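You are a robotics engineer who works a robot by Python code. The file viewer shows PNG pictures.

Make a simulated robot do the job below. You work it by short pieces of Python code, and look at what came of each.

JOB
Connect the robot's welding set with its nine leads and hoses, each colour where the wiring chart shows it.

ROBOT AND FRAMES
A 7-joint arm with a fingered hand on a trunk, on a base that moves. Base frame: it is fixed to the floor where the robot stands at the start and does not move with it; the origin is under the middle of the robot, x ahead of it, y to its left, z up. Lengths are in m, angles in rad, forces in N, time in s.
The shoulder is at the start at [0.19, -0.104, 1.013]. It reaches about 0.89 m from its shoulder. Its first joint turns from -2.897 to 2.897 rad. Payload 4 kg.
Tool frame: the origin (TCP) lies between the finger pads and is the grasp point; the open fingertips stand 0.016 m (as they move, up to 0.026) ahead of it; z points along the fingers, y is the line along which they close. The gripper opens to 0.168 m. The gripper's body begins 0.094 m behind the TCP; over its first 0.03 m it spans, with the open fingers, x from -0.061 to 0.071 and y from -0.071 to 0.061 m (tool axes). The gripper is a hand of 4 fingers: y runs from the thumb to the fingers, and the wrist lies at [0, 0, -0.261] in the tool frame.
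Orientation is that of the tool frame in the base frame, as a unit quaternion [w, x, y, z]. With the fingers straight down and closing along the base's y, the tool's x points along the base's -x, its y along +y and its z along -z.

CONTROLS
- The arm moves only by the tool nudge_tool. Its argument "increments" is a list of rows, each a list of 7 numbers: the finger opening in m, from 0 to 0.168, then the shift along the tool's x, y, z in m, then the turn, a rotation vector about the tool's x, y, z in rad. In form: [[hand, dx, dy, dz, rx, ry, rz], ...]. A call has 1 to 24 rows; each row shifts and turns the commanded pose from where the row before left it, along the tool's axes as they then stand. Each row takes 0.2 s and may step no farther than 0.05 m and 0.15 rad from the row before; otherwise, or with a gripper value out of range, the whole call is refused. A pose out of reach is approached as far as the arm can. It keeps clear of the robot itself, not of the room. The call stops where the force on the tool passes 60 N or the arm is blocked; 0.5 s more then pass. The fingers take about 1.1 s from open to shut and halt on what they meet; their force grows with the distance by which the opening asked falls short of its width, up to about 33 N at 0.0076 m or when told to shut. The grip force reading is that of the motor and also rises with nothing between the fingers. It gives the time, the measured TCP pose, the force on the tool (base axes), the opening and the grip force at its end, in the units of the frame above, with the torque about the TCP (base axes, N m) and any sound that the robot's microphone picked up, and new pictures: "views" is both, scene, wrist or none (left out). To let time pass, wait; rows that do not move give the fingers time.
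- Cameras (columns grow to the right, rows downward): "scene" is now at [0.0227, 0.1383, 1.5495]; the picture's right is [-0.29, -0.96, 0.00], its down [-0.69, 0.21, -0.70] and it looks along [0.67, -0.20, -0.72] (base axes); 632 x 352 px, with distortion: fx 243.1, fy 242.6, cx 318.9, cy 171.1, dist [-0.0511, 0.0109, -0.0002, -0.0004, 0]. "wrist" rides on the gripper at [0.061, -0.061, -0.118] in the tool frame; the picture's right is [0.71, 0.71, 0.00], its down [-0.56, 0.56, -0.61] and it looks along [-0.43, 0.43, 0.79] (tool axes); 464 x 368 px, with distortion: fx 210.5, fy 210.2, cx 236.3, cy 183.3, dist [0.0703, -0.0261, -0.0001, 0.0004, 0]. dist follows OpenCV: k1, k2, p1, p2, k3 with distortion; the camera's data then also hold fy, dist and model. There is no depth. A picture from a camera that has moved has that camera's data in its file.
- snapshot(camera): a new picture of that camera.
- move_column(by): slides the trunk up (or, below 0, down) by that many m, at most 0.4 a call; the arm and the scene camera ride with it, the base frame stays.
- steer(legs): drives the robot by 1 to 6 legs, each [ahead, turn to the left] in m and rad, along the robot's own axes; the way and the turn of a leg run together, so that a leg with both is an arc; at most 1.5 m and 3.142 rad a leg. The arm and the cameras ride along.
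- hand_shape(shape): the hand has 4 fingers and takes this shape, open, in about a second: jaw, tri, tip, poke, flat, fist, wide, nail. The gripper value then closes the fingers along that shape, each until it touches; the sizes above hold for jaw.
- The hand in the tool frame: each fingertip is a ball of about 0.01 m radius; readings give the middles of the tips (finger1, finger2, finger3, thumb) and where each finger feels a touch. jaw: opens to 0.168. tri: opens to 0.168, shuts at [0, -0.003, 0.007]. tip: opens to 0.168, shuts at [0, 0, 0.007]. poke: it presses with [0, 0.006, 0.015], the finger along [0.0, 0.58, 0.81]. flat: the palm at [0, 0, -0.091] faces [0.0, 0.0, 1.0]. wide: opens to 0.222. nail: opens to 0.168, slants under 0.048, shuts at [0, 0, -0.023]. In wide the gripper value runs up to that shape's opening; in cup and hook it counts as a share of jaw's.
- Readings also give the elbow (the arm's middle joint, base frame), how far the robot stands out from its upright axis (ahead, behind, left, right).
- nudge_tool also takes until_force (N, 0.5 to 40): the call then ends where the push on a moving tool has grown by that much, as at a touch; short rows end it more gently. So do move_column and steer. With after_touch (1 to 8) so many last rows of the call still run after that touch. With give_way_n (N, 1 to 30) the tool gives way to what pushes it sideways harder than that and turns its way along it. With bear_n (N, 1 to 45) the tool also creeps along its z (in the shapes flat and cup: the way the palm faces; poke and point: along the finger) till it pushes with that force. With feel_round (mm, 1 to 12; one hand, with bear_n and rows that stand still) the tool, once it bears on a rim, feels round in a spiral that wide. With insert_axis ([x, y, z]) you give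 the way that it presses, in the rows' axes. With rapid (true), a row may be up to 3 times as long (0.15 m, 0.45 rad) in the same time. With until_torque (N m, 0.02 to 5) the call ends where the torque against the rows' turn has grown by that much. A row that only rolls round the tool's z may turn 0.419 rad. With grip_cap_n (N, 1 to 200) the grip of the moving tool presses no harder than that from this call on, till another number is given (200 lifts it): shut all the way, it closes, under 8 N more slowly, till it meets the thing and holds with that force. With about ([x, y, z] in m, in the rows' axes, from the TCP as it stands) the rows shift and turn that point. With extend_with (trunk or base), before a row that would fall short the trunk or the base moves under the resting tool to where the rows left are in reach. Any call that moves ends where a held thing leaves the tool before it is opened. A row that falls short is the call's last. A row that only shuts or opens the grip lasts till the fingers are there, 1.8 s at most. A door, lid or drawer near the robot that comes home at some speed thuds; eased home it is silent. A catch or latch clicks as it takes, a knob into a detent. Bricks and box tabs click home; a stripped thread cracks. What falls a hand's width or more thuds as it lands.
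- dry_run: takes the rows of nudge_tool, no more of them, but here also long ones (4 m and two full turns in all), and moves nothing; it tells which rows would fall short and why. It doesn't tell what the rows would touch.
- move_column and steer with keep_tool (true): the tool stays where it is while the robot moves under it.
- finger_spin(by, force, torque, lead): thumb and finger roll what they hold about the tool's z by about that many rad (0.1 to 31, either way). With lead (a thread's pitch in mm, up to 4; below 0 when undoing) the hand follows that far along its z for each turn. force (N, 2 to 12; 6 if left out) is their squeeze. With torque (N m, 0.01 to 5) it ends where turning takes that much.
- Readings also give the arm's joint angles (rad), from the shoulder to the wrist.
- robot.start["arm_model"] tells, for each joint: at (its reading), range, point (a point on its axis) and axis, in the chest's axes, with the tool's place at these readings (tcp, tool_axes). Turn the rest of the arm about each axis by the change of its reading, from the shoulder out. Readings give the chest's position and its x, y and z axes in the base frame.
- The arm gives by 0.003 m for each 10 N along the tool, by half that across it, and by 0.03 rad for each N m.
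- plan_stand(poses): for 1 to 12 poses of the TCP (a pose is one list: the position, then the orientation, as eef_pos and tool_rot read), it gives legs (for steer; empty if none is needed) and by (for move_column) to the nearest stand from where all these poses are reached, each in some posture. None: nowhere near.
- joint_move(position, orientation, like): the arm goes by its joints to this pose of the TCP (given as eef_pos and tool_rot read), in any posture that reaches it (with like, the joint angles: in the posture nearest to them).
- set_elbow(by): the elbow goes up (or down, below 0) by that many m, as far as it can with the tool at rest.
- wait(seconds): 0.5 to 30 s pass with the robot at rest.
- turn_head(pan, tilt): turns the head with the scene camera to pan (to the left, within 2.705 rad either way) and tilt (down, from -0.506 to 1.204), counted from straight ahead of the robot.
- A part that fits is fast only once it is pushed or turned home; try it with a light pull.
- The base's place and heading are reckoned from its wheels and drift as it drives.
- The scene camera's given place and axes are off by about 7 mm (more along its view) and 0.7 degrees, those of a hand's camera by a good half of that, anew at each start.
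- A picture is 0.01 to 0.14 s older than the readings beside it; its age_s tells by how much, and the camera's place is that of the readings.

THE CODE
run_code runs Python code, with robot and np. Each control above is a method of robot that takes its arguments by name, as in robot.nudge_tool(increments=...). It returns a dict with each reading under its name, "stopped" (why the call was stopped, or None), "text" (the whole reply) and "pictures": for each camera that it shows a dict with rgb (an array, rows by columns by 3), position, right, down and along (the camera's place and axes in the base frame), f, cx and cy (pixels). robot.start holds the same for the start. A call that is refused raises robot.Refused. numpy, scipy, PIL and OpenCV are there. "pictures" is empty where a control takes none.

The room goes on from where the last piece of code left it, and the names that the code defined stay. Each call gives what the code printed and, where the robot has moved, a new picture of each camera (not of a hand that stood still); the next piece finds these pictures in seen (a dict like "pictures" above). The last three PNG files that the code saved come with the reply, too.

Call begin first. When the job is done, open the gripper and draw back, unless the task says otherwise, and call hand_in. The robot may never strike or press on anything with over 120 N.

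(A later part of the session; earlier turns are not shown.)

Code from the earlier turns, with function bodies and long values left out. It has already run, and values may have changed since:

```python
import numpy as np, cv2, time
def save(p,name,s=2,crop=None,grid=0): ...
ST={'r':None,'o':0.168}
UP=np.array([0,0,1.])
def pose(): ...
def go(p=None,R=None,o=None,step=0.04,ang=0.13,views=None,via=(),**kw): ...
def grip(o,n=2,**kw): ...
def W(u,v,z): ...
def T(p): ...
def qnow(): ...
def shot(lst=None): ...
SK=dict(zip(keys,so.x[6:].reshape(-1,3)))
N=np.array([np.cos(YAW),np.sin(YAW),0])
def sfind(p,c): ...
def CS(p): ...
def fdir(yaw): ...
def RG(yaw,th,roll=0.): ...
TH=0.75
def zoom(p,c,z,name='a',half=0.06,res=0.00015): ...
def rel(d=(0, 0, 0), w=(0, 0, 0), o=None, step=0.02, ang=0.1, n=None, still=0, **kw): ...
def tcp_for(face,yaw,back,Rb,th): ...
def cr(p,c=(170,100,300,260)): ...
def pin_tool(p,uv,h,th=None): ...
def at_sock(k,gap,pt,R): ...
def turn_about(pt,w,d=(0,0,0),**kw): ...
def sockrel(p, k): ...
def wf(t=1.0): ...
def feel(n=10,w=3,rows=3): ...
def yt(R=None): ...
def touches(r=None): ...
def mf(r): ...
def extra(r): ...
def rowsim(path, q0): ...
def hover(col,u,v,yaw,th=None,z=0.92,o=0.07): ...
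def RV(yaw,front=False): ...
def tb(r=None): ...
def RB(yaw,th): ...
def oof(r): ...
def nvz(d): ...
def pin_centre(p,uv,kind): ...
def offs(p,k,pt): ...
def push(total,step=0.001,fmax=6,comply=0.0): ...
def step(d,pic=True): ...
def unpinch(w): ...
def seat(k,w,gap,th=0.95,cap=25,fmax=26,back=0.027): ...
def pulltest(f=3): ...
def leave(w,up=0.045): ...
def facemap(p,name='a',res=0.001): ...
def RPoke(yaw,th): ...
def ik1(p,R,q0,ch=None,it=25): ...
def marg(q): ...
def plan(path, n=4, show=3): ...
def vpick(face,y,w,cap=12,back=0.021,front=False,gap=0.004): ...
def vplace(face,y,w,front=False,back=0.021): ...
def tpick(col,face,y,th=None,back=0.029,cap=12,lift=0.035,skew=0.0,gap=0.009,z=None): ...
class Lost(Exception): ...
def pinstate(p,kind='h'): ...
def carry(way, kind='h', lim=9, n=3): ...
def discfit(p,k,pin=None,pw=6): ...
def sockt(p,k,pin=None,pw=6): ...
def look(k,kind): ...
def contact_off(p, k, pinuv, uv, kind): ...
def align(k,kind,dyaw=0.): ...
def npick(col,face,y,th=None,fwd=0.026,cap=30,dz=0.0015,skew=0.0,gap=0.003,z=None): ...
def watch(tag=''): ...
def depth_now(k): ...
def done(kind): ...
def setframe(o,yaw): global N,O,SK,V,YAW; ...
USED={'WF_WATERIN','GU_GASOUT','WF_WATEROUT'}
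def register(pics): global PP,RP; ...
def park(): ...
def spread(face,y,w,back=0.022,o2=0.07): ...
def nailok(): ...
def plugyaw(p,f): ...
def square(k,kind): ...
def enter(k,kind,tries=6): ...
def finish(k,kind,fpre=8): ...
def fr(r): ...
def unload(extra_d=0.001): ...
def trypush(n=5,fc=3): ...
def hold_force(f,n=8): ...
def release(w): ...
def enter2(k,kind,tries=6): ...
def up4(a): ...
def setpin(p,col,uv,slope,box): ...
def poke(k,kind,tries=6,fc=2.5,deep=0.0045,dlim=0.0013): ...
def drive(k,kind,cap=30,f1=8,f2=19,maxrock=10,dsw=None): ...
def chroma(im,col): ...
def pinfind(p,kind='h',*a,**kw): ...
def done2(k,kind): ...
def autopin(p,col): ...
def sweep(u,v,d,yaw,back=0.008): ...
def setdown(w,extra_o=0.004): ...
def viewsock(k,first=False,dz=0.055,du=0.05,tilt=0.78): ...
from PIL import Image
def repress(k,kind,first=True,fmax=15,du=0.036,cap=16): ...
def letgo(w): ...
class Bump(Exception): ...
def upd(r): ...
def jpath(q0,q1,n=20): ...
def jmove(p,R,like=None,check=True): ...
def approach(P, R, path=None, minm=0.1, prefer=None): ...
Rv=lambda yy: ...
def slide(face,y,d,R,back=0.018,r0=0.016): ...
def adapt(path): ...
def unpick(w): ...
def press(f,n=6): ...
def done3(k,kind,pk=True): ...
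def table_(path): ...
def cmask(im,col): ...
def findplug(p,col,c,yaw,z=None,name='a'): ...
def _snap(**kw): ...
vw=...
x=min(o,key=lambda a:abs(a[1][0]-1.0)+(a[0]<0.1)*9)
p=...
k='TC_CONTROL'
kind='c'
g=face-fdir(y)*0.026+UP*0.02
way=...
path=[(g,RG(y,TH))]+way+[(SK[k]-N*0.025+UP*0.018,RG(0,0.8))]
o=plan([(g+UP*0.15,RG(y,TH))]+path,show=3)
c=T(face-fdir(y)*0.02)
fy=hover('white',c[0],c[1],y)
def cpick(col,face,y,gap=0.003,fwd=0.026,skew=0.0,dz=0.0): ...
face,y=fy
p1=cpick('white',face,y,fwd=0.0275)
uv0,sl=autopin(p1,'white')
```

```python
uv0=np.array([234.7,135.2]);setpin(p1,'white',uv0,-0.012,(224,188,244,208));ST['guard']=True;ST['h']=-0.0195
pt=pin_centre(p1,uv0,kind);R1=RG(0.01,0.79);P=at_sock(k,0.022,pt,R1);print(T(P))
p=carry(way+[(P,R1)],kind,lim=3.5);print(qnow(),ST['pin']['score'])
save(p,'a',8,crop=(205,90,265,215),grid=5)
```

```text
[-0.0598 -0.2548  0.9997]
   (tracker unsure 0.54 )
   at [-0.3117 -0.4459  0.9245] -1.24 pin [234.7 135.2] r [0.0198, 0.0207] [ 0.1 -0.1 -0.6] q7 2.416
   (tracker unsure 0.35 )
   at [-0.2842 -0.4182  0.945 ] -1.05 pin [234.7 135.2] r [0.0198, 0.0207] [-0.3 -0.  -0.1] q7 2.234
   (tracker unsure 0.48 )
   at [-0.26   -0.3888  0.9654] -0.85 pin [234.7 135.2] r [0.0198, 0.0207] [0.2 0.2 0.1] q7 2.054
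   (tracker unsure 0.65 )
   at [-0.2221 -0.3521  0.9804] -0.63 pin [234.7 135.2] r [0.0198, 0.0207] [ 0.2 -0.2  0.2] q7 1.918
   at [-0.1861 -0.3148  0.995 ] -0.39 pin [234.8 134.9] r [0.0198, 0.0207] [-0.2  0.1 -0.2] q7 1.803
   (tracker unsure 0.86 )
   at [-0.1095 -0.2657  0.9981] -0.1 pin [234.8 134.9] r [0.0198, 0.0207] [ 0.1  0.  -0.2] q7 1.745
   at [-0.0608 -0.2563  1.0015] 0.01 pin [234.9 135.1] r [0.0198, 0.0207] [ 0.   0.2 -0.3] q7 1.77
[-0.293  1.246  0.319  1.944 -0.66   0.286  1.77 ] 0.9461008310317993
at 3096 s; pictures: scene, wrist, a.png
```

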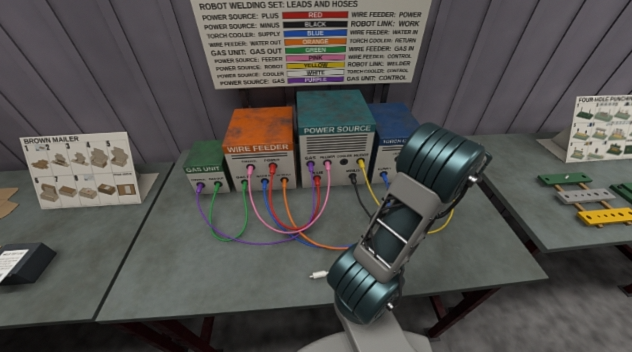

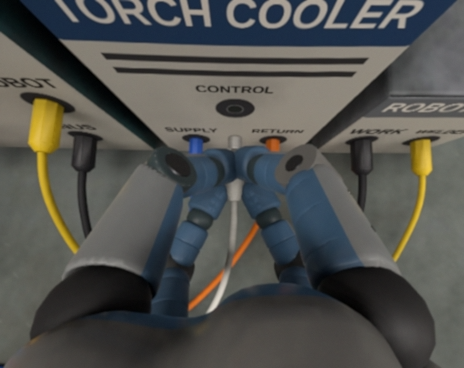

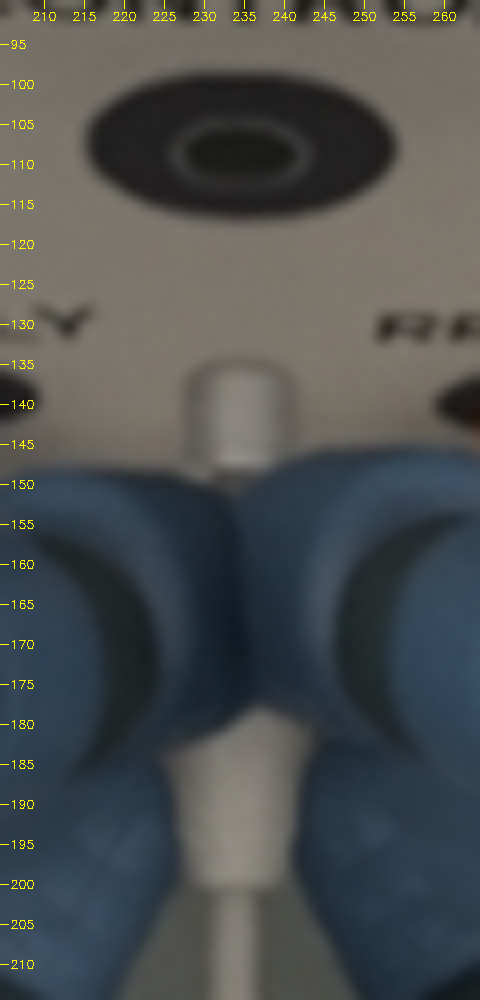

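```python
setpin(p,'white',[234.5,135.4],-0.012,(224,188,244,208));ST['guard']=False
ok=enter2(k,kind,5);print(ok,T(pose()[0]),ST['z0'],yt(),qnow());tb()
if ok:
    ok=drive(k,kind,cap=21,maxrock=3,dsw=0.004);print(ok)
    p=shot();save(p,'b',5,crop=(180,90,290,220))
    if ok: s=done3(k,kind)
```

```text
far [ 0.0251  0.0003 -0.0019] 383 [234.5 135.4]
 near [ 0.0046 -0.0007  0.0006] 325 [234.5 135.4] [-0.0173  0.3333 -0.02  ]
  [0.0016 0.0002 0.0008] yaw 0.021
  try 0 moved 0.005 [-0.0336 -0.2553  0.9983] F [-2.7 -0.1 -0.9] depth 0.0028 off [ 0.23 -5.53] pin-hole [ 0.33 -4.83] 230
True [-0.0336 -0.2553  0.9983] 0.9987 (0.008523855478660415, 0.7890424838581198, 0.0033427185580813677) [-0.284  1.168  0.377  1.857 -0.618  0.286  1.826]
  T [-0.0336 -0.2553  0.9983] F [-2.9005  0.8494 -0.86  ] o 0.0088 gf 16.6 r [0.0102, 0.0198, 0.0207, 0.0068] touch [None, [-0.0051, 0.0166, 0.0055], [-0.0162, 0.0045, 0.0044], None] [] 
   [-5.7  0.  -0.5] [-0.0291 -0.2552  0.9987] dep 0.0058 [0.008 0.782 0.001] r [0.0198, 0.0207] [] 
   [-9.7  0.4 -0.2] [-0.0265 -0.2546  0.9993] dep 0.0098 [0.012 0.783 0.001] r [0.0198, 0.0207] [] 
   [-9.   0.1 -0. ] [-0.0248 -0.2558  0.9983] dep 0.0126 [0.012 0.783 0.001] r [0.0198, 0.0207] ['heard: snap'] 
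True
  press [-15.5   1.4  -0.2] [-0.0239 -0.2553  0.9981] []
   pull [-0.0245 -0.2552  0.9982] [-5.6 -0.  -1.3] []
   pull [-0.0248 -0.2556  0.9988] [-1.1 -1.7 -0.9] []
   pull [-0.0252 -0.2554  0.9987] [ 3.1 -1.8 -0.8] []
  press [-10.9  -0.3   0.5] [-0.0242 -0.2565  0.9985] []
  soft [-2.8 -1.   0.8] 4.9
  rel [ 0.8 -0.4  2. ] 0.2
  rel [-0.1 -0.2 -0.3]
  rel [-0.2 -0.7  0.3]
  T [-0.0426 -0.254   1.0343] F [-0.4976  0.0492  0.6   ] o 0.0463 gf 0.0 r [0.0337, 0.0331, 0.0315, 0.0327] touch [None, None, None, None] [] 
  jpath umax -0.162 zmin 1.13
at 3142 s; pictures: scene, wrist, b.png, a.png, map.png
```

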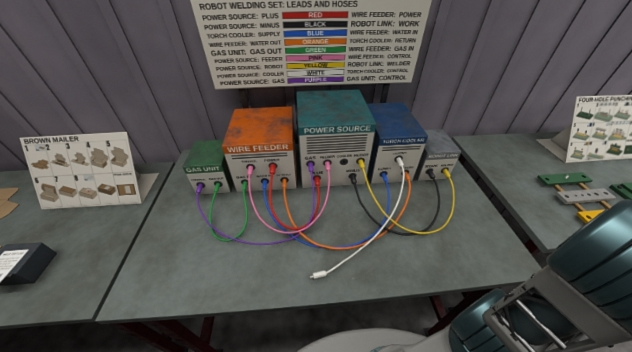

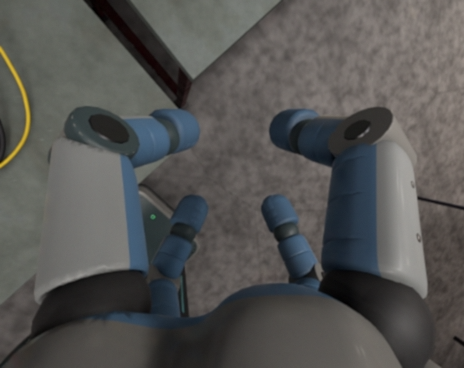

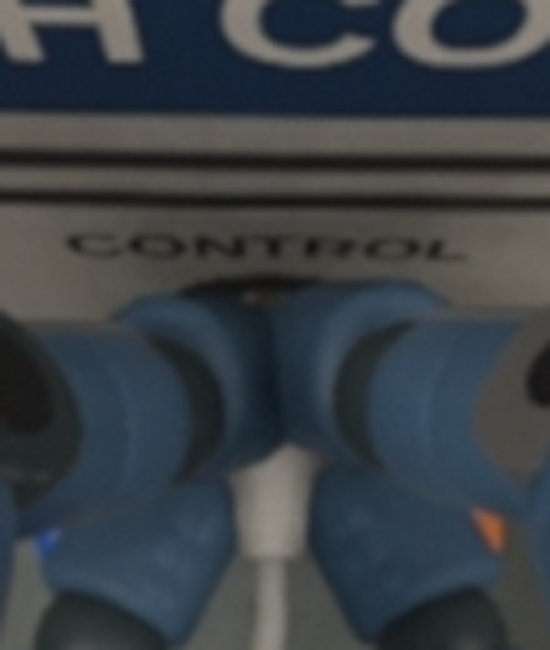

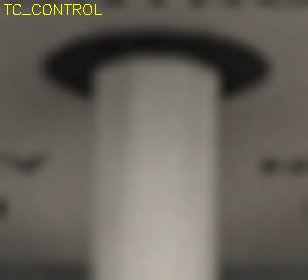

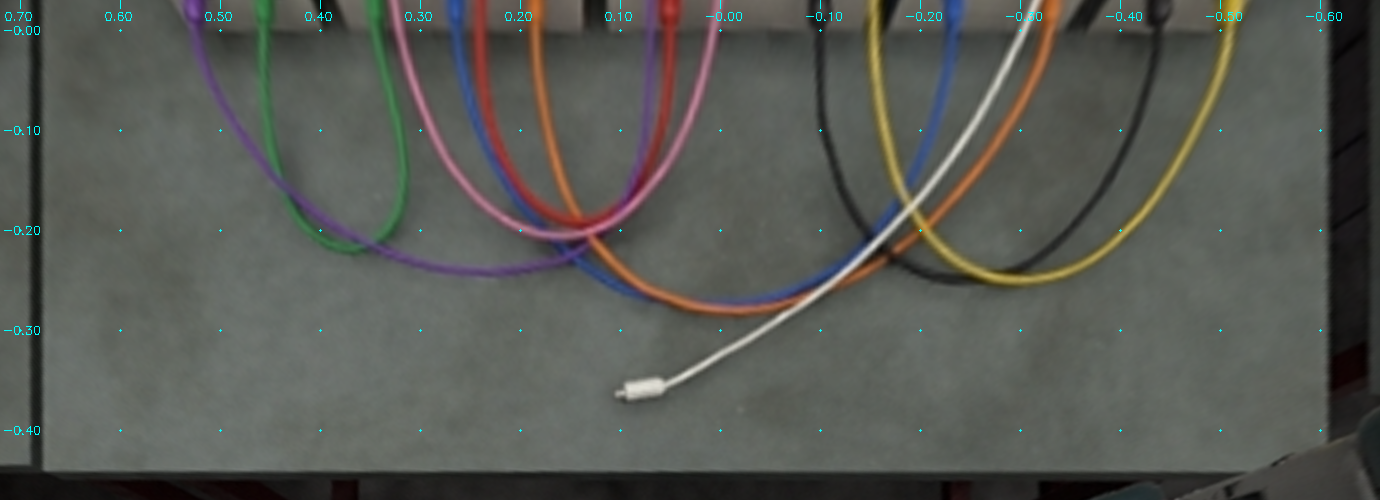

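```python
k='PS_COOLER';kind='c';y=1.75;face=W(-0.361,0.095,0.859)
g=face-fdir(y)*0.026+UP*0.02
way=[(W(-0.345,0.055,0.925),RG(1.55,TH)),(W(-0.28,0.01,0.975),RG(1.0,TH)),(W(-0.20,-0.035,1.01),RG(0.4,0.77)),(W(-0.12,-0.046,1.012),RG(0.03,0.79))]
path=[(g,RG(y,TH))]+way+[(SK[k]-N*0.025+UP*0.018,RG(0,0.8))]
o=plan([(g+UP*0.12,RG(y,TH))]+path,show=3)
approach(g+UP*0.12,RG(y,TH),path)
c=T(face-fdir(y)*0.02);fy=hover('white',c[0],c[1],y);print(fy and (T(fy[0]),fy[1]))
```

```text
plan 0.25 [ 1.6  -1.74  0.34  1.94 -0.98  0.61  1.43] [ 1.6  -2.02  0.7   1.31  0.31  0.36  2.54]
  plan 0.22 [-1.    1.95  0.27  2.11 -1.24  1.26  0.77] [-1.    1.44  0.35  1.89 -0.32  0.15  2.08]
  plan 0.16 [-0.8   1.77  0.14  2.27 -1.13  1.26  0.64] [-0.8   1.22  0.25  2.04 -0.3   0.1   2.08]
  posture 0.25 [ 1.6  -1.74  0.34  1.94 -0.98  0.61  1.43] [ 1.6  -2.02  0.7   1.31  0.31  0.36  2.54]
  jpath umax -0.204 zmin 0.999
plug [-0.3631  0.0987  0.859 ] yaw 1.744 len 0.0445 w 0.018
(array([-0.3631,  0.0987,  0.859 ]), 1.7443887663383517)
at 3147 s; pictures: scene, wrist, a.png
```

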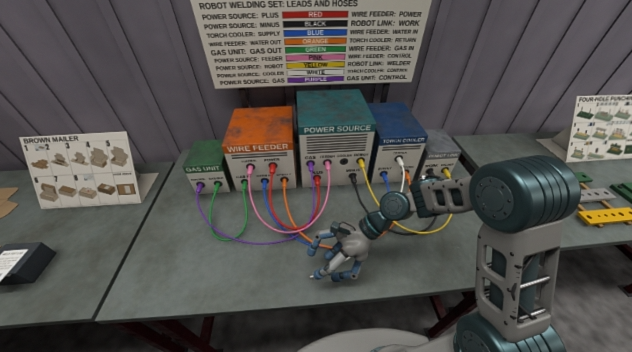

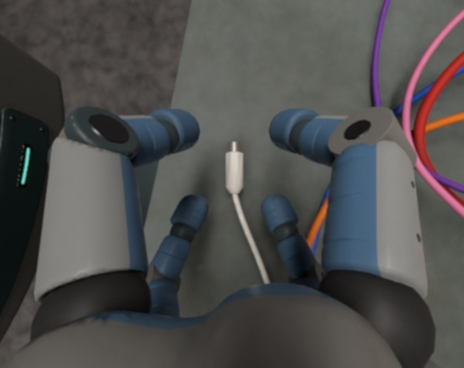

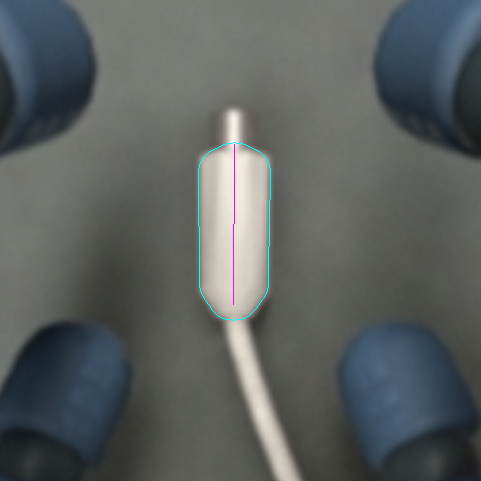

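```python
face,y=fy
p1=cpick('white',face,y,fwd=0.0275);uv0,sl=autopin(p1,'white');print(sl,ST['h'])
```

```text
plug [-0.3627  0.0985  0.859 ] yaw 1.74 len 0.0447 w 0.0178
  T [-0.358   0.0728  0.8778] F [-1.0663  1.4117  1.1   ] o 0.0354 gf 0.1 r [0.0263, 0.0256, 0.0262, 0.0272] touch [None, [-0.0056, 0.0273, 0.0164], None, None] [] stopped in row 9: the force on the tool changed by as much a
  T [-0.3578  0.0728  0.8777] F [-0.0903 -0.2021  0.05  ] o 0.0115 gf 21.5 r [0.0085, 0.0205, 0.0201, 0.0075] touch [None, [-0.0043, 0.0162, 0.0057], [-0.016, 0.0037, 0.0043], None] [] 
  T [-0.3578  0.0728  0.8777] F [-0.1918 -0.2122  0.03  ] o 0.0114 gf 17.1 r [0.0085, 0.0212, 0.0201, 0.0075] touch [None, [-0.0037, 0.0158, 0.0049], [-0.0162, 0.0042, 0.005], None] [] 
  T [-0.3567  0.0717  0.8875] F [ 0.0602 -0.4079 -0.4   ] o 0.0111 gf 17.2 r [0.0085, 0.0205, 0.0201, 0.0075] touch [None, [-0.0042, 0.0161, 0.0047], [-0.0155, 0.0037, 0.0056], None] [] stopped in row 4: the held thing left the tool; the commande
  pin [232.99 135.8 ] contrast 105 rear x 234.56
0.027793041572829448 -0.01870000000000005
at 3160 s; pictures: scene, wrist, a.png
```

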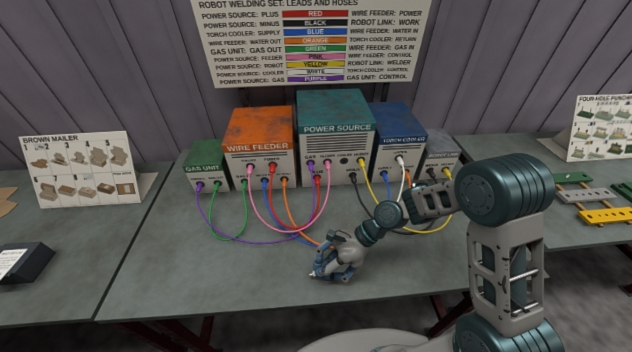

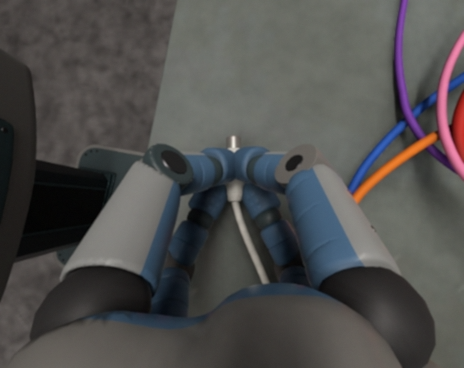

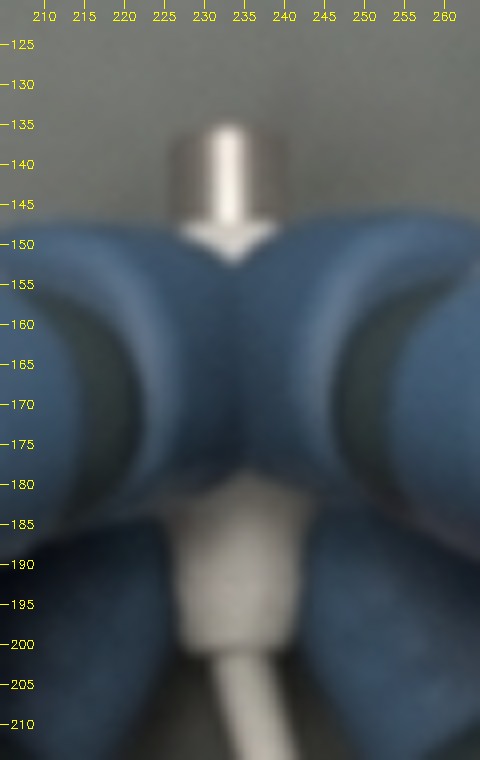

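```python
import inspect
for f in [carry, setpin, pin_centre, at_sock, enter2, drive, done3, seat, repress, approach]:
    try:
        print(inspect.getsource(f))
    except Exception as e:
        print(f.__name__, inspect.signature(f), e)
print(ST)
p1=shot()
save(p1,'a',8,crop=(205,90,265,215),grid=5)
save(p1,'b',2)
print(touches())
```

```text
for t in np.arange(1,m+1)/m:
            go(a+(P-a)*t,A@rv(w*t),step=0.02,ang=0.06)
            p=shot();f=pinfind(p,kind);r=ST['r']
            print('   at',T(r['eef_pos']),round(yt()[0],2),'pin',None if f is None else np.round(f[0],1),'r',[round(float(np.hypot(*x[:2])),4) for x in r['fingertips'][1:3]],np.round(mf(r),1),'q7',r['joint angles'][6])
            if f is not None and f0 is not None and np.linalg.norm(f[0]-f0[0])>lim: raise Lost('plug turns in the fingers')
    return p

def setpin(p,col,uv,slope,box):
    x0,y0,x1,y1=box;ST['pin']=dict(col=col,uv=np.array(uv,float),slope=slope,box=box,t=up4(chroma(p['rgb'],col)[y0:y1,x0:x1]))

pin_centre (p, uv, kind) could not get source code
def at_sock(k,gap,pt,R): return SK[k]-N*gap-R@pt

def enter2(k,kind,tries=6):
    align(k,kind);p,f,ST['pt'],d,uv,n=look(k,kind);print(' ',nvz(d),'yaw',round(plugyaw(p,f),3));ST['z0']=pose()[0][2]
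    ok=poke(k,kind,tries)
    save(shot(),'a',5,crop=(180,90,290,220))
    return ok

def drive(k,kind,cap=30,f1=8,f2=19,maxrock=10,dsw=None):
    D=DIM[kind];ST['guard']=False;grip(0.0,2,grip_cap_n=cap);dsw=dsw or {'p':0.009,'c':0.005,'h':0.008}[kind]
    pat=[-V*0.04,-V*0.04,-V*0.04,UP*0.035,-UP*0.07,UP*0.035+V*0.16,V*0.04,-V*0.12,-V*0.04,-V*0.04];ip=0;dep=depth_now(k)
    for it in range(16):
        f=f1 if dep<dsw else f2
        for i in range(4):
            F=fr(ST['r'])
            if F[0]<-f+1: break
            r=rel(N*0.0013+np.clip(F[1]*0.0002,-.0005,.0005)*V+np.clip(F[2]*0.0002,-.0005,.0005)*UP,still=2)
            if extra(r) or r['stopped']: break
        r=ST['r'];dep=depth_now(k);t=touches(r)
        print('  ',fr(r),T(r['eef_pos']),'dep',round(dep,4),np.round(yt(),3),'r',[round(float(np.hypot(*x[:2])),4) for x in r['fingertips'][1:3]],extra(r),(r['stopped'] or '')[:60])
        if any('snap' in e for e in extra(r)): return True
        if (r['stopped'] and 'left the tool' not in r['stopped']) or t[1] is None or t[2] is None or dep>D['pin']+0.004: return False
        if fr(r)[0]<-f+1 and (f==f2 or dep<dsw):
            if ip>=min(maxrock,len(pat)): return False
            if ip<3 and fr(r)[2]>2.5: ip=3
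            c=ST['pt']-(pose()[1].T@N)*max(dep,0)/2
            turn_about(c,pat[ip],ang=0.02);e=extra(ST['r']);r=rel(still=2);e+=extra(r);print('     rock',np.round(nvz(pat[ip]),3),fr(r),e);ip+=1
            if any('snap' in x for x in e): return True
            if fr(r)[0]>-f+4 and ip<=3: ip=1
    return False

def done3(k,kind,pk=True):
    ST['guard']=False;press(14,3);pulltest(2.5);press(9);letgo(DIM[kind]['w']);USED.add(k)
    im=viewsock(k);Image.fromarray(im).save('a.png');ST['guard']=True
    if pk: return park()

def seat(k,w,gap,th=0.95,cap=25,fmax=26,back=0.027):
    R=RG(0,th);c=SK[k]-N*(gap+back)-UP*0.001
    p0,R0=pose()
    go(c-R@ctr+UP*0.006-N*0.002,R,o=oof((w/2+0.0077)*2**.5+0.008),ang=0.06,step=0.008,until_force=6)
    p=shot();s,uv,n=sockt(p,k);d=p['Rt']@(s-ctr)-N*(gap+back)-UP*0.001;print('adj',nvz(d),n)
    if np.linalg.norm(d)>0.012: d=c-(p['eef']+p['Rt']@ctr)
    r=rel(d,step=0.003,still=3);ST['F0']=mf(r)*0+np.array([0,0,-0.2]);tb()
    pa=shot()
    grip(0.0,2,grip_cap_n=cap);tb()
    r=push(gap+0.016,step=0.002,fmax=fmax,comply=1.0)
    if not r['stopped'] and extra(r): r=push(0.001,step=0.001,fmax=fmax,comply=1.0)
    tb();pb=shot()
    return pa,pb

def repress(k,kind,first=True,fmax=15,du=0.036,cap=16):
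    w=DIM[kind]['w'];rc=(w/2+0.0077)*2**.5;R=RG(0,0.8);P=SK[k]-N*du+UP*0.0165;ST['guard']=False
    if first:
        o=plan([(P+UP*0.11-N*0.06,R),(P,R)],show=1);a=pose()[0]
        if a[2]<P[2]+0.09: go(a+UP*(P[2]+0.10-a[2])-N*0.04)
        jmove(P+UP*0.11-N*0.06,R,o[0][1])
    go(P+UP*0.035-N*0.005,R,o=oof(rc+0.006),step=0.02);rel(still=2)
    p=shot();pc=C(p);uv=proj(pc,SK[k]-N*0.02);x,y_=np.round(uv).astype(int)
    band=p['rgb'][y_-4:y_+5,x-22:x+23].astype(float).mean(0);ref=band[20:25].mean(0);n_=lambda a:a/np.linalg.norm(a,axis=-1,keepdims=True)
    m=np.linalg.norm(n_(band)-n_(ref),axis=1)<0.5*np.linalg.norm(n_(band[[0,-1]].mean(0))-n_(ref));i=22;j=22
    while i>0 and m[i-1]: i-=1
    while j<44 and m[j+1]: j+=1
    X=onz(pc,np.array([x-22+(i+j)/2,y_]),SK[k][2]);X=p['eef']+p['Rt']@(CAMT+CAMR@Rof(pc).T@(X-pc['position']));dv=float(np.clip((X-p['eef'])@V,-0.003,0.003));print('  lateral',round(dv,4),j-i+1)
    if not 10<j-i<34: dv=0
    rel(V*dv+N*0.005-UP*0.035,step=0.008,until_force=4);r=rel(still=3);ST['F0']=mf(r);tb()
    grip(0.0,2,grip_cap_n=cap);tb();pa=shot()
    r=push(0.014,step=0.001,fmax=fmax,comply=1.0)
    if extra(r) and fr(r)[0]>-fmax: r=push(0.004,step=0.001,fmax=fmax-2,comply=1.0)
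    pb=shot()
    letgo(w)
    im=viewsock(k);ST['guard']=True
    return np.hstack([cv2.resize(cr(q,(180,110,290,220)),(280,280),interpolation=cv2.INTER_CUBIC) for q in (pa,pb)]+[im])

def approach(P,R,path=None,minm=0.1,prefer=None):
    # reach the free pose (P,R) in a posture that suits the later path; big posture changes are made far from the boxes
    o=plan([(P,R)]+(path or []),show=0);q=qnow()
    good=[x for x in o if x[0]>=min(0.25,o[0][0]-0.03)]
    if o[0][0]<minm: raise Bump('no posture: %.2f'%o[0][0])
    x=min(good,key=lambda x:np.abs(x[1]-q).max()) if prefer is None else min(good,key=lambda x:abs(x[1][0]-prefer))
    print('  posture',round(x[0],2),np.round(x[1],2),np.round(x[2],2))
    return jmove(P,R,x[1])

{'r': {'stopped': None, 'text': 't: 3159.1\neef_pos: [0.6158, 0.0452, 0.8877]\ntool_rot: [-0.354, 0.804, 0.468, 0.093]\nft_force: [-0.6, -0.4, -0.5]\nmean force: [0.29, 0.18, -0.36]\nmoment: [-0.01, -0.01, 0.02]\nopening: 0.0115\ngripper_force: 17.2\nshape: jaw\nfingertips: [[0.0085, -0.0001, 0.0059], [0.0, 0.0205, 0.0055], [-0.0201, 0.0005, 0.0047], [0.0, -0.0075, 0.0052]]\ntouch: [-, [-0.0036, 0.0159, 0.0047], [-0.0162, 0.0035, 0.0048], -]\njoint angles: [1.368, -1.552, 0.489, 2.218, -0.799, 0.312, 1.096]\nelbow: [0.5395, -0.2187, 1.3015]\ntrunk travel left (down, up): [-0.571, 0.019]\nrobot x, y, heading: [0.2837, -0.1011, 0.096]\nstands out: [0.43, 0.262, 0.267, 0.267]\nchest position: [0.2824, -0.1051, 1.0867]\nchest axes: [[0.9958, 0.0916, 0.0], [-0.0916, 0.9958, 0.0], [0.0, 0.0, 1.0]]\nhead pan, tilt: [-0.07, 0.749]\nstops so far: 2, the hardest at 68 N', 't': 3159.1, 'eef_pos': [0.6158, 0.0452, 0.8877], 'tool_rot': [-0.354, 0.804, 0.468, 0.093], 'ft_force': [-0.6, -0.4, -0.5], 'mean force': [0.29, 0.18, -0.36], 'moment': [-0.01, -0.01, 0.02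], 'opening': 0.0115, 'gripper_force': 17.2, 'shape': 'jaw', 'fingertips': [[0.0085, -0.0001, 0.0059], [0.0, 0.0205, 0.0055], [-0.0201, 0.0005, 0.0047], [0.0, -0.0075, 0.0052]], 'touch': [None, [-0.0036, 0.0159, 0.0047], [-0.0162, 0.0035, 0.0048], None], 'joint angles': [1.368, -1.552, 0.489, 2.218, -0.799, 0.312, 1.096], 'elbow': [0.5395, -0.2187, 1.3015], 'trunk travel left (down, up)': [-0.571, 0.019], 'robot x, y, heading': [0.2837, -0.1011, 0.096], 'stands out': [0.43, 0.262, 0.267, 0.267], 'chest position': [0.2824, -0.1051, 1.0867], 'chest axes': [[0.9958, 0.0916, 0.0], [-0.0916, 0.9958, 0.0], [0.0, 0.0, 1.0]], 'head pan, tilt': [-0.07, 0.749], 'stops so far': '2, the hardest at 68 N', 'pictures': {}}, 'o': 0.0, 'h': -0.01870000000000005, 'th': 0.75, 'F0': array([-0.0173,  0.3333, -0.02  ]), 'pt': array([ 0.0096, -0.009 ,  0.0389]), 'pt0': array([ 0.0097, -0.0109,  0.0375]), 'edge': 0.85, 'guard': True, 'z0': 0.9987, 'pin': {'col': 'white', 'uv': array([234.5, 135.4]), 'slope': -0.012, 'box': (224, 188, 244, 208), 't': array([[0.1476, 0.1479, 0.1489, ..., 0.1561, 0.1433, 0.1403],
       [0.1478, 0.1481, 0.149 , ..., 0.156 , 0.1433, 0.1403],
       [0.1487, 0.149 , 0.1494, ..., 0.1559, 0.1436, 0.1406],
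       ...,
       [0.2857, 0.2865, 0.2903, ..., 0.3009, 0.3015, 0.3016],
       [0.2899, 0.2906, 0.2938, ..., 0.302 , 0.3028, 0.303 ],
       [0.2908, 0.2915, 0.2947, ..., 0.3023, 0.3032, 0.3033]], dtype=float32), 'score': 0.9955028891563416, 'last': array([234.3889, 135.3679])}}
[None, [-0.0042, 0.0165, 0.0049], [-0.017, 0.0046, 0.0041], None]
at 3163 s; pictures: scene, wrist, a.png, b.png
```

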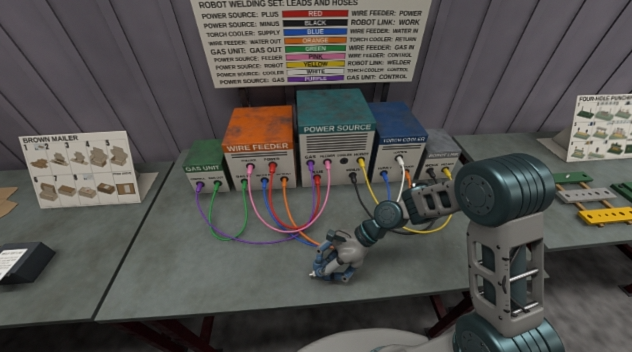

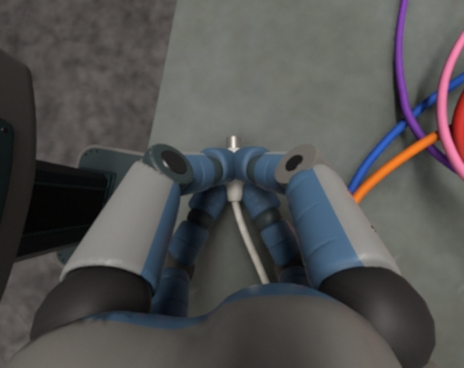

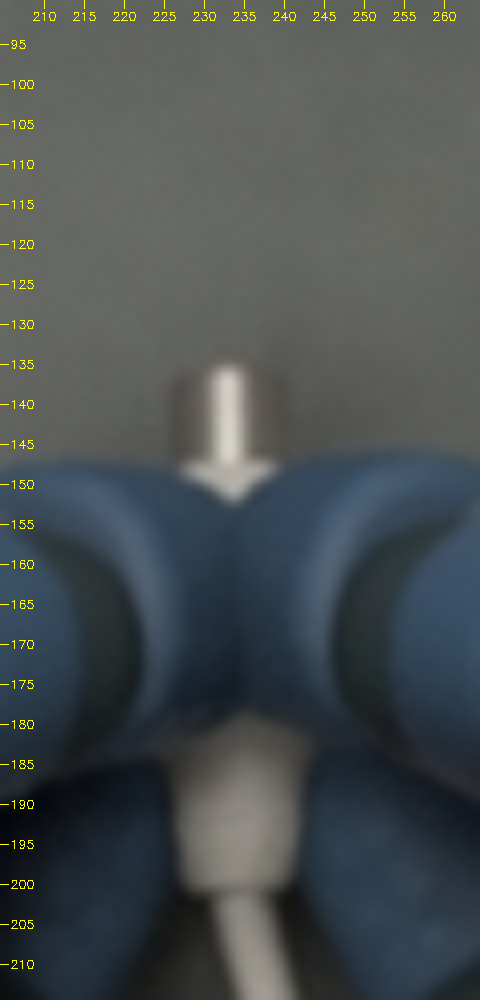

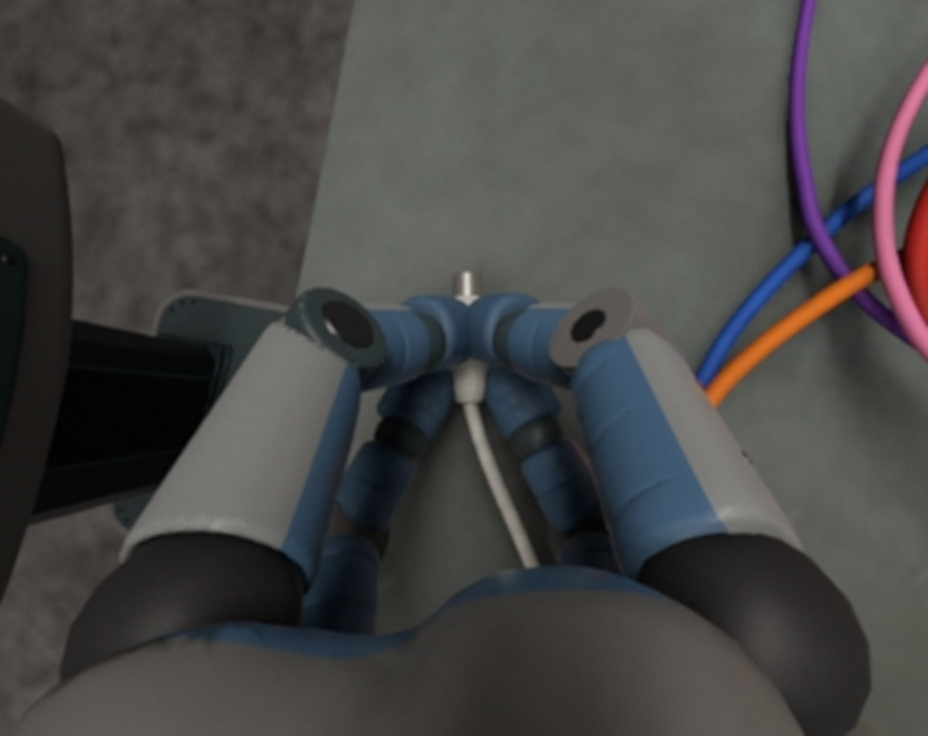

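```python
setpin(p1,'white',uv0,sl,(224,188,244,208)); ST['h']=-0.0193
pt=pin_centre(p1,uv0,kind); print(pt)
R1=RG(-0.02,0.79); P=at_sock(k,0.022,pt,R1); print(T(P))
ST['guard']=False
try:
    p=carry(way+[(P,R1)],kind,lim=3.5)
except Exception as e:
    print('EXC',type(e),e); p=shot()
print(touches(), ST['r']['stopped'])
save(p,'a',8,crop=(205,90,265,215),grid=5)
```

```text
[ 0.0087 -0.0097  0.0385]
[-0.0576 -0.0462  0.9985]
   at [-0.3459  0.0551  0.9251] 1.56 pin [233.2 135.8] r [0.0205, 0.0201] [-0.4 -0.1 -0.2] q7 1.26
   at [-0.3139  0.0319  0.9495] 1.27 pin [233.3 136. ] r [0.0205, 0.0201] [ 0.5  0.2 -0.3] q7 1.47
   (tracker unsure 0.71 )
   at [-0.2771  0.01    0.9742] 1.01 pin [233.3 136. ] r [0.0205, 0.0201] [-0.   0.4 -0.2] q7 1.738
   at [-0.2407 -0.0125  0.992 ] 0.69 pin [233.2 135.8] r [0.0205, 0.0201] [ 0.1 -0.  -0.2] q7 2.042
   at [-0.1999 -0.0342  1.0099] 0.4 pin [233.  134.3] r [0.0205, 0.0201] [ 0.3 -0.2 -0.1] q7 2.36
   at [-0.1585 -0.041   1.0101] 0.21 pin [232.8 135.3] r [0.0205, 0.0201] [ 0.1  0.  -0.1] q7 2.536
   at [-0.1203 -0.0451  1.0118] 0.03 pin [232.8 135.4] r [0.0205, 0.0201] [ 0.1 -0.  -0. ] q7 2.686
   at [-0.0591 -0.0471  0.999 ] -0.02 pin [232.7 135.1] r [0.0205, 0.0201] [ 0.2  0.3 -0.1] q7 2.679
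[None, [-0.0044, 0.0159, 0.0053], [-0.0157, 0.0038, 0.0051], None] None
at 3187 s; pictures: scene, wrist, a.png
```

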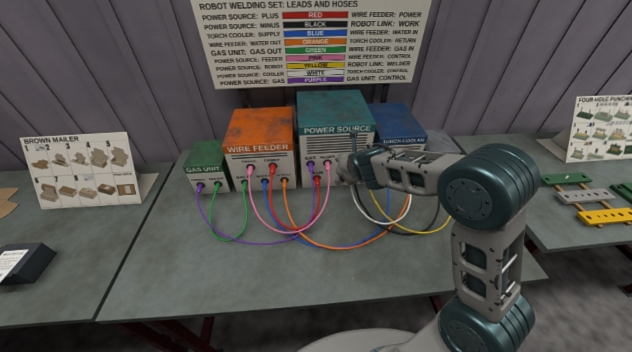

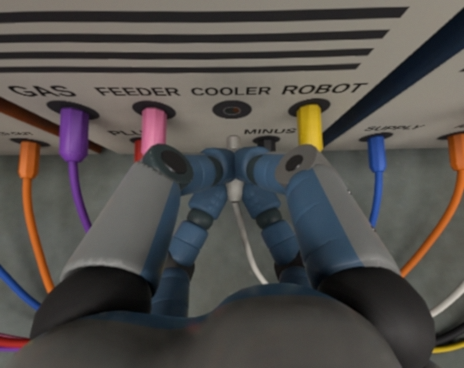

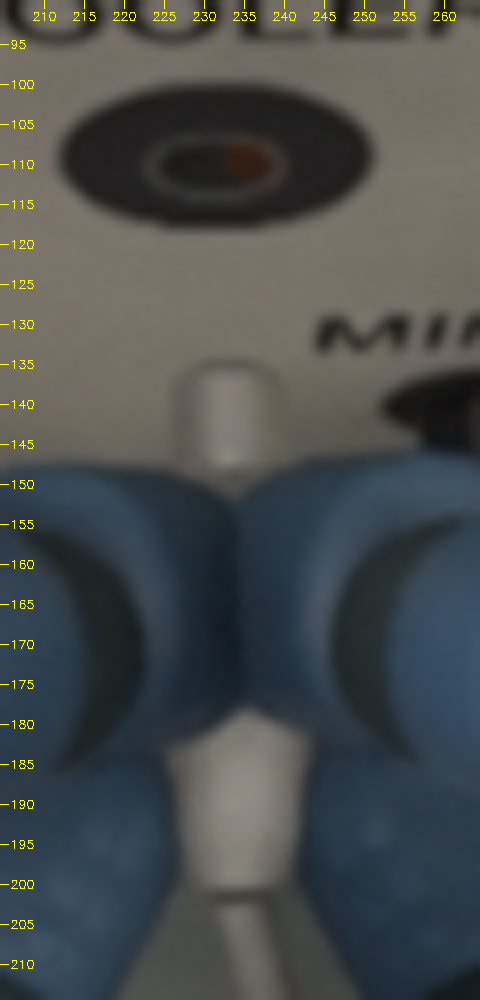

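```python
setpin(p,'white',[233.0,134.8],0.022,(224,188,244,208))
ST['guard']=False
ok=enter2(k,kind,5); print(ok); tb()
```

```text
far [ 0.0229  0.001  -0.001 ] 359 [233.  134.8]
 near [ 0.0051 -0.0011 -0.0005] 274 [233.  134.8] [ 0.1275 -0.1332 -0.01  ]
  [0.0018 0.0011 0.0003] yaw -0.045
  try 0 moved 0.005 [-0.0327 -0.0456  0.9979] F [-3.   1.1 -0.2] depth 0.003 off [ 0.42 -6.34] pin-hole [ 0.4  -5.05] 189
True
  T [-0.0327 -0.0456  0.998 ] F [-3.2056  0.5077 -0.06  ] o 0.0115 gf 17.0 r [0.0085, 0.0205, 0.0201, 0.0075] touch [None, [-0.0037, 0.0162, 0.0049], [-0.0162, 0.0037, 0.0045], None] []
at 3203 s; pictures: scene, wrist, a.png
```

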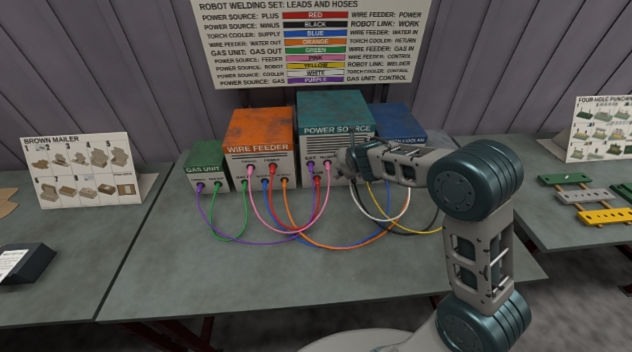

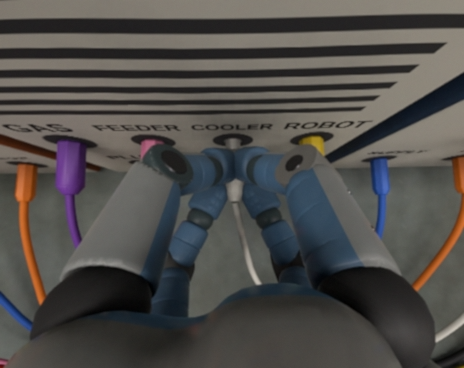

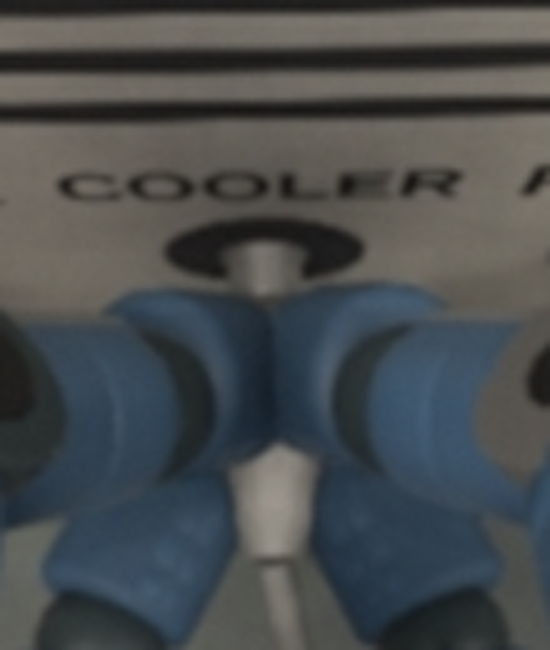

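```python
ok=drive(k,kind,cap=21,maxrock=3,dsw=0.004); print(ok); tb()
save(shot(),'a',5,crop=(180,90,290,220))
```

```text
[-6.6  0.4  0.1] [-0.0297 -0.0462  0.998 ] dep 0.0058 [-0.017  0.785 -0.001] r [0.0203, 0.0201] [] 
   [-11.9  -0.8   1.4] [-0.0274 -0.046   0.9978] dep 0.0078 [-0.02   0.779  0.   ] r [0.0203, 0.0201] [] stopped in row 3: the held thing left the tool; the commande
   [-9.1 -0.   0.8] [-0.0248 -0.0471  0.9973] dep 0.0102 [-0.02   0.772  0.003] r [0.0203, 0.0201] ['heard: snap'] 
True
  T [-0.0248 -0.0471  0.9973] F [-9.3873  0.0836  0.56  ] o 0.0117 gf 21.2 r [0.0085, 0.0203, 0.0201, 0.0075] touch [None, [-0.004, 0.0158, 0.006], [-0.0169, 0.0032, 0.0053], None] []
at 3220 s; pictures: scene, wrist, a.png
```

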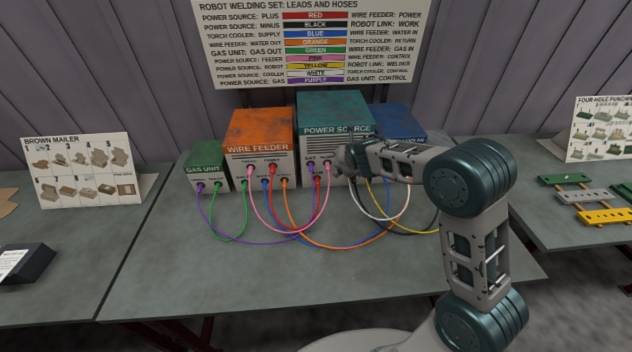

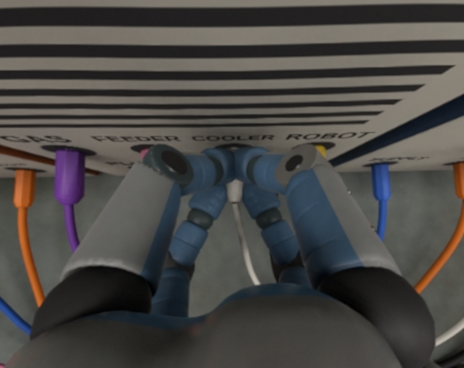

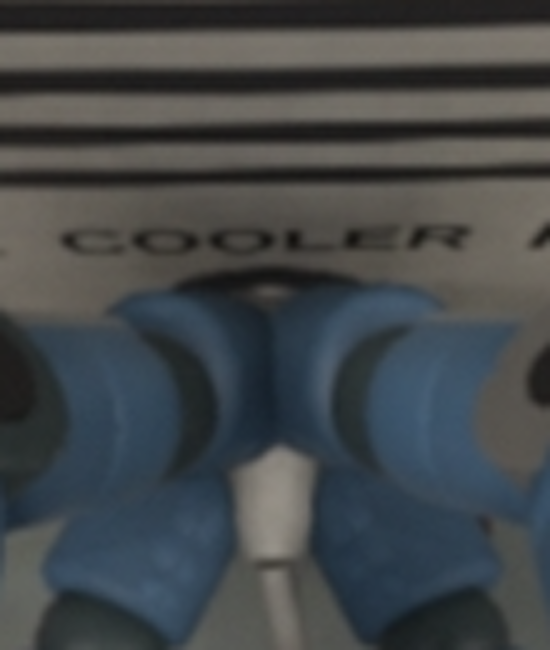

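```python
s=done3(k,kind,pk=False); print(USED, len(USED))
```

```text
press [-13.6   0.2   1.1] [-0.0238 -0.0456  0.9974] []
   pull [-0.0242 -0.0456  0.9975] [-5.5 -0.1 -0.1] []
   pull [-0.0238 -0.0453  0.997 ] [ 2.1 -0.4  0.1] []
   pull [-0.024  -0.0453  0.9969] [4.8 0.  0.6] []
  press [-9.6  1.1  0.2] [-0.0226 -0.0467  0.9974] []
  soft [-3.4  0.7  0.3] 6.0
  rel [0.7 0.6 2.3] 0.0
  rel [-0.4 -0.3 -0.1]
  rel [-0.3 -0.   0.9]
  T [-0.042  -0.0458  1.0343] F [-0.9055 -0.011   0.5   ] o 0.046 gf 0.0 r [0.0335, 0.0331, 0.033, 0.0328] touch [None, None, None, None] [] 
{'WF_CONTROL', 'PS_MINUS', 'GU_GASOUT', 'WF_GASIN', 'WF_POWER', 'PS_FEEDER', 'GU_CONTROL', 'RL_WORK', 'WF_WATEROUT', 'WF_WATERIN', 'PS_PLUS', 'RL_WELDER', 'TC_CONTROL', 'TC_SUPPLY', 'PS_ROBOT', 'TC_RETURN', 'PS_COOLER', 'PS_GAS'} 18
at 3238 s; pictures: scene, wrist, a.png
```

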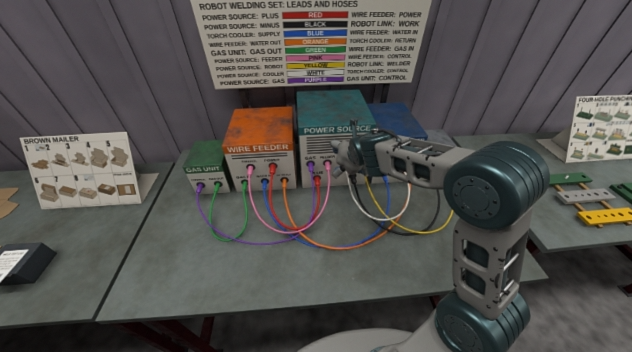

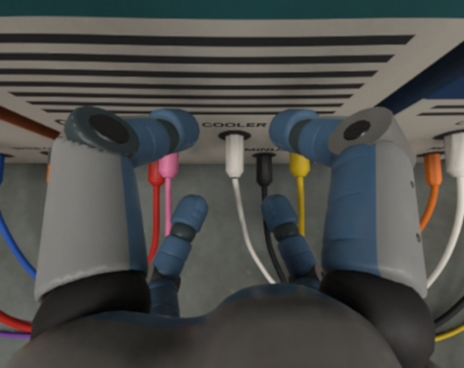

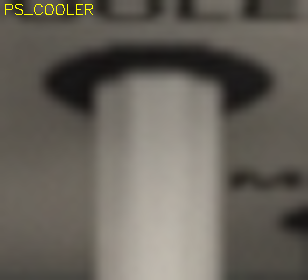

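```python
for kk in SK: print(kk, T(SK[kk]))
ims=[viewsock(kk) for kk in ['PS_ROBOT','PS_FEEDER','PS_GAS']]
Image.fromarray(np.hstack(ims)).save('a.png')
```

```text
GU_CONTROL [0.0003 0.4976 0.9052]
GU_GASOUT [0.0009 0.4316 0.9048]
WF_CONTROL [-0.0001  0.2944  0.9808]
WF_POWER [-0.0005  0.2147  0.9808]
WF_GASIN [-0.0005  0.3293  0.9061]
WF_WATERIN [-0.0005  0.2545  0.9061]
WF_WATEROUT [-0.0005  0.1799  0.9061]
PS_GAS [0.0003 0.0778 0.9805]
PS_FEEDER [0.0004 0.0159 0.9808]
PS_COOLER [ 0.0009 -0.0462  0.9807]
PS_ROBOT [-0.0001 -0.1076  0.9812]
PS_PLUS [-0.0004  0.055   0.906 ]
PS_MINUS [ 0.0001 -0.0846  0.9064]
TC_CONTROL [-0.0008 -0.255   0.9817]
TC_SUPPLY [ 0.     -0.2104  0.9065]
TC_RETURN [-0.0002 -0.2998  0.9067]
RL_WORK [ 0.0001 -0.4015  0.9062]
RL_WELDER [ 0.0005 -0.4674  0.9054]
at 3245 s; pictures: scene, wrist, a.png
```

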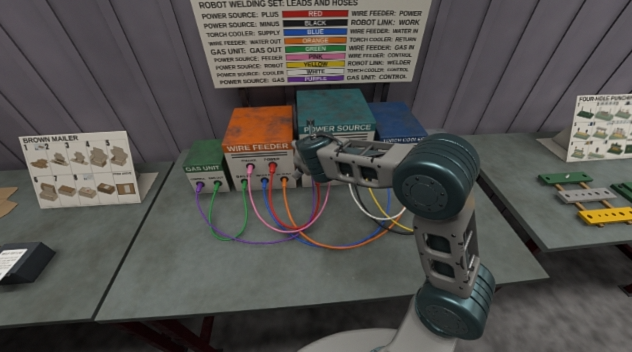

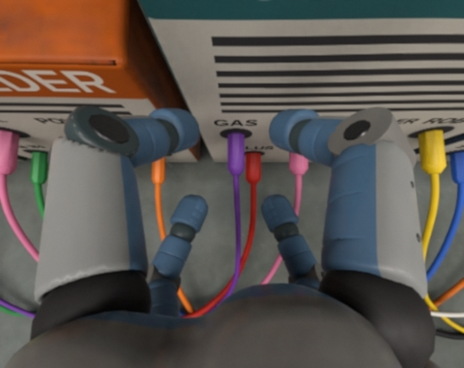

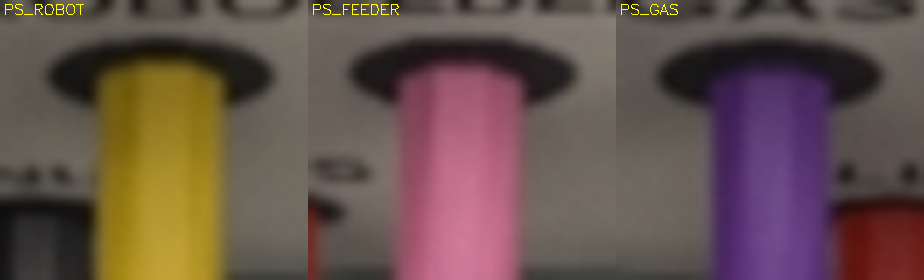

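```python
R=RG(0,0.78)
path=[(SK[kk]-N*0.05+UP*0.13,R) for kk in ['WF_WATEROUT','WF_WATERIN','WF_GASIN']]
o=plan([pose()]+path,show=3)
print(qnow())
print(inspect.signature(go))
```

```text
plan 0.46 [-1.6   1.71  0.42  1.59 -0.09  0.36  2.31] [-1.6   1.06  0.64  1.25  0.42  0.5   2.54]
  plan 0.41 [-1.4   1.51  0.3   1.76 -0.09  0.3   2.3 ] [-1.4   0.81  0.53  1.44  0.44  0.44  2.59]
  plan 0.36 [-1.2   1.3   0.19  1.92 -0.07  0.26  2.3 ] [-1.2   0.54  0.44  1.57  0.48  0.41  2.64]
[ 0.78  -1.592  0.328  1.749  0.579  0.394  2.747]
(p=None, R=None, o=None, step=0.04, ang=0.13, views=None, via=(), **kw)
at 3245 s; pictures: none, as the robot has not moved
```

```python
p0,R0=pose()
rows=[];a=p0.copy()
for P,_ in path:
    rows.append([0.07,*(R0.T@(P-a)),0,0,0]);a=P
r=robot.dry_run(increments=rows);print(r['text'])
o=plan([pose()]+path,show=0)
for x in o: print(round(x[0],2),np.round(x[1],2),np.round(x[2],2))
```

```text
every row is in reach
fingertips at the last pose, as now bent (base frame): [[0.925, 0.303, 1.052], [0.88, 0.299, 1.007], [0.874, 0.362, 1.008], [0.919, 0.366, 1.052]]
0.46 [-1.6   1.71  0.42  1.59 -0.09  0.36  2.31] [-1.6   1.06  0.64  1.25  0.42  0.5   2.54]
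0.41 [-1.4   1.51  0.3   1.76 -0.09  0.3   2.3 ] [-1.4   0.81  0.53  1.44  0.44  0.44  2.59]
0.36 [-1.2   1.3   0.19  1.92 -0.07  0.26  2.3 ] [-1.2   0.54  0.44  1.57  0.48  0.41  2.64]
0.31 [-1.    1.05  0.08  2.05 -0.04  0.23  2.33] [-1.    0.26  0.39  1.66  0.54  0.4   2.7 ]
0.26 [-0.8   0.77 -0.01  2.16  0.02  0.21  2.37] [-0.8  -0.03  0.37  1.69  0.6   0.42  2.74]
0.22 [-0.6   0.45 -0.08  2.24  0.1   0.21  2.44] [-0.6  -0.33  0.39  1.66  0.67  0.44  2.78]
0.19 [-0.4   0.1  -0.11  2.28  0.21  0.22  2.52] [-0.4  -0.61  0.44  1.59  0.74  0.49  2.8 ]
0.17 [ 0.2  -0.9   0.02  2.15  0.48  0.29  2.74] [ 0.2  -1.37  0.84  0.92  1.    0.7   2.59]
0.17 [-0.2  -0.25 -0.11  2.27  0.32  0.23  2.61] [-0.2  -0.88  0.53  1.46  0.81  0.54  2.78]
0.17 [-0.   -0.59 -0.06  2.23  0.41  0.26  2.69] [-0.   -1.13  0.65  1.26  0.88  0.61  2.73]
-1 [ 0.4  -1.16  0.12  2.03  0.53  0.32  2.76] [ 0.4  -1.59  1.16  0.32  1.23  0.84  2.28]
-1 [ 0.6  -1.4   0.23  1.89  0.56  0.36  2.76] [ 0.6  -1.78  1.17  0.34  1.12  0.87  2.38]
-1 [ 0.8  -1.61  0.34  1.72  0.58  0.4   2.74] [ 0.8  -1.96  1.26  0.21  1.07  0.91  2.39]
-1 [ 1.   -1.8   0.47  1.54  0.59  0.45  2.7 ] [ 1.   -2.13  1.25  0.23  0.94  0.94  2.5 ]
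-1 [ 1.2  -1.97  0.6   1.33  0.59  0.51  2.64] [ 1.2  -2.29  1.24  0.27  0.8   0.94  2.61]
-1 [ 1.4  -2.14  0.74  1.09  0.6   0.59  2.56] [ 1.4  -2.43  1.12  0.51  0.6   0.82  2.76]
-1 [ 1.6  -2.3   0.92  0.76  0.63  0.7   2.45] [ 1.6  -2.59  1.34  0.09  0.68  0.97  2.61]
at 3245 s; pictures: scene, wrist
```

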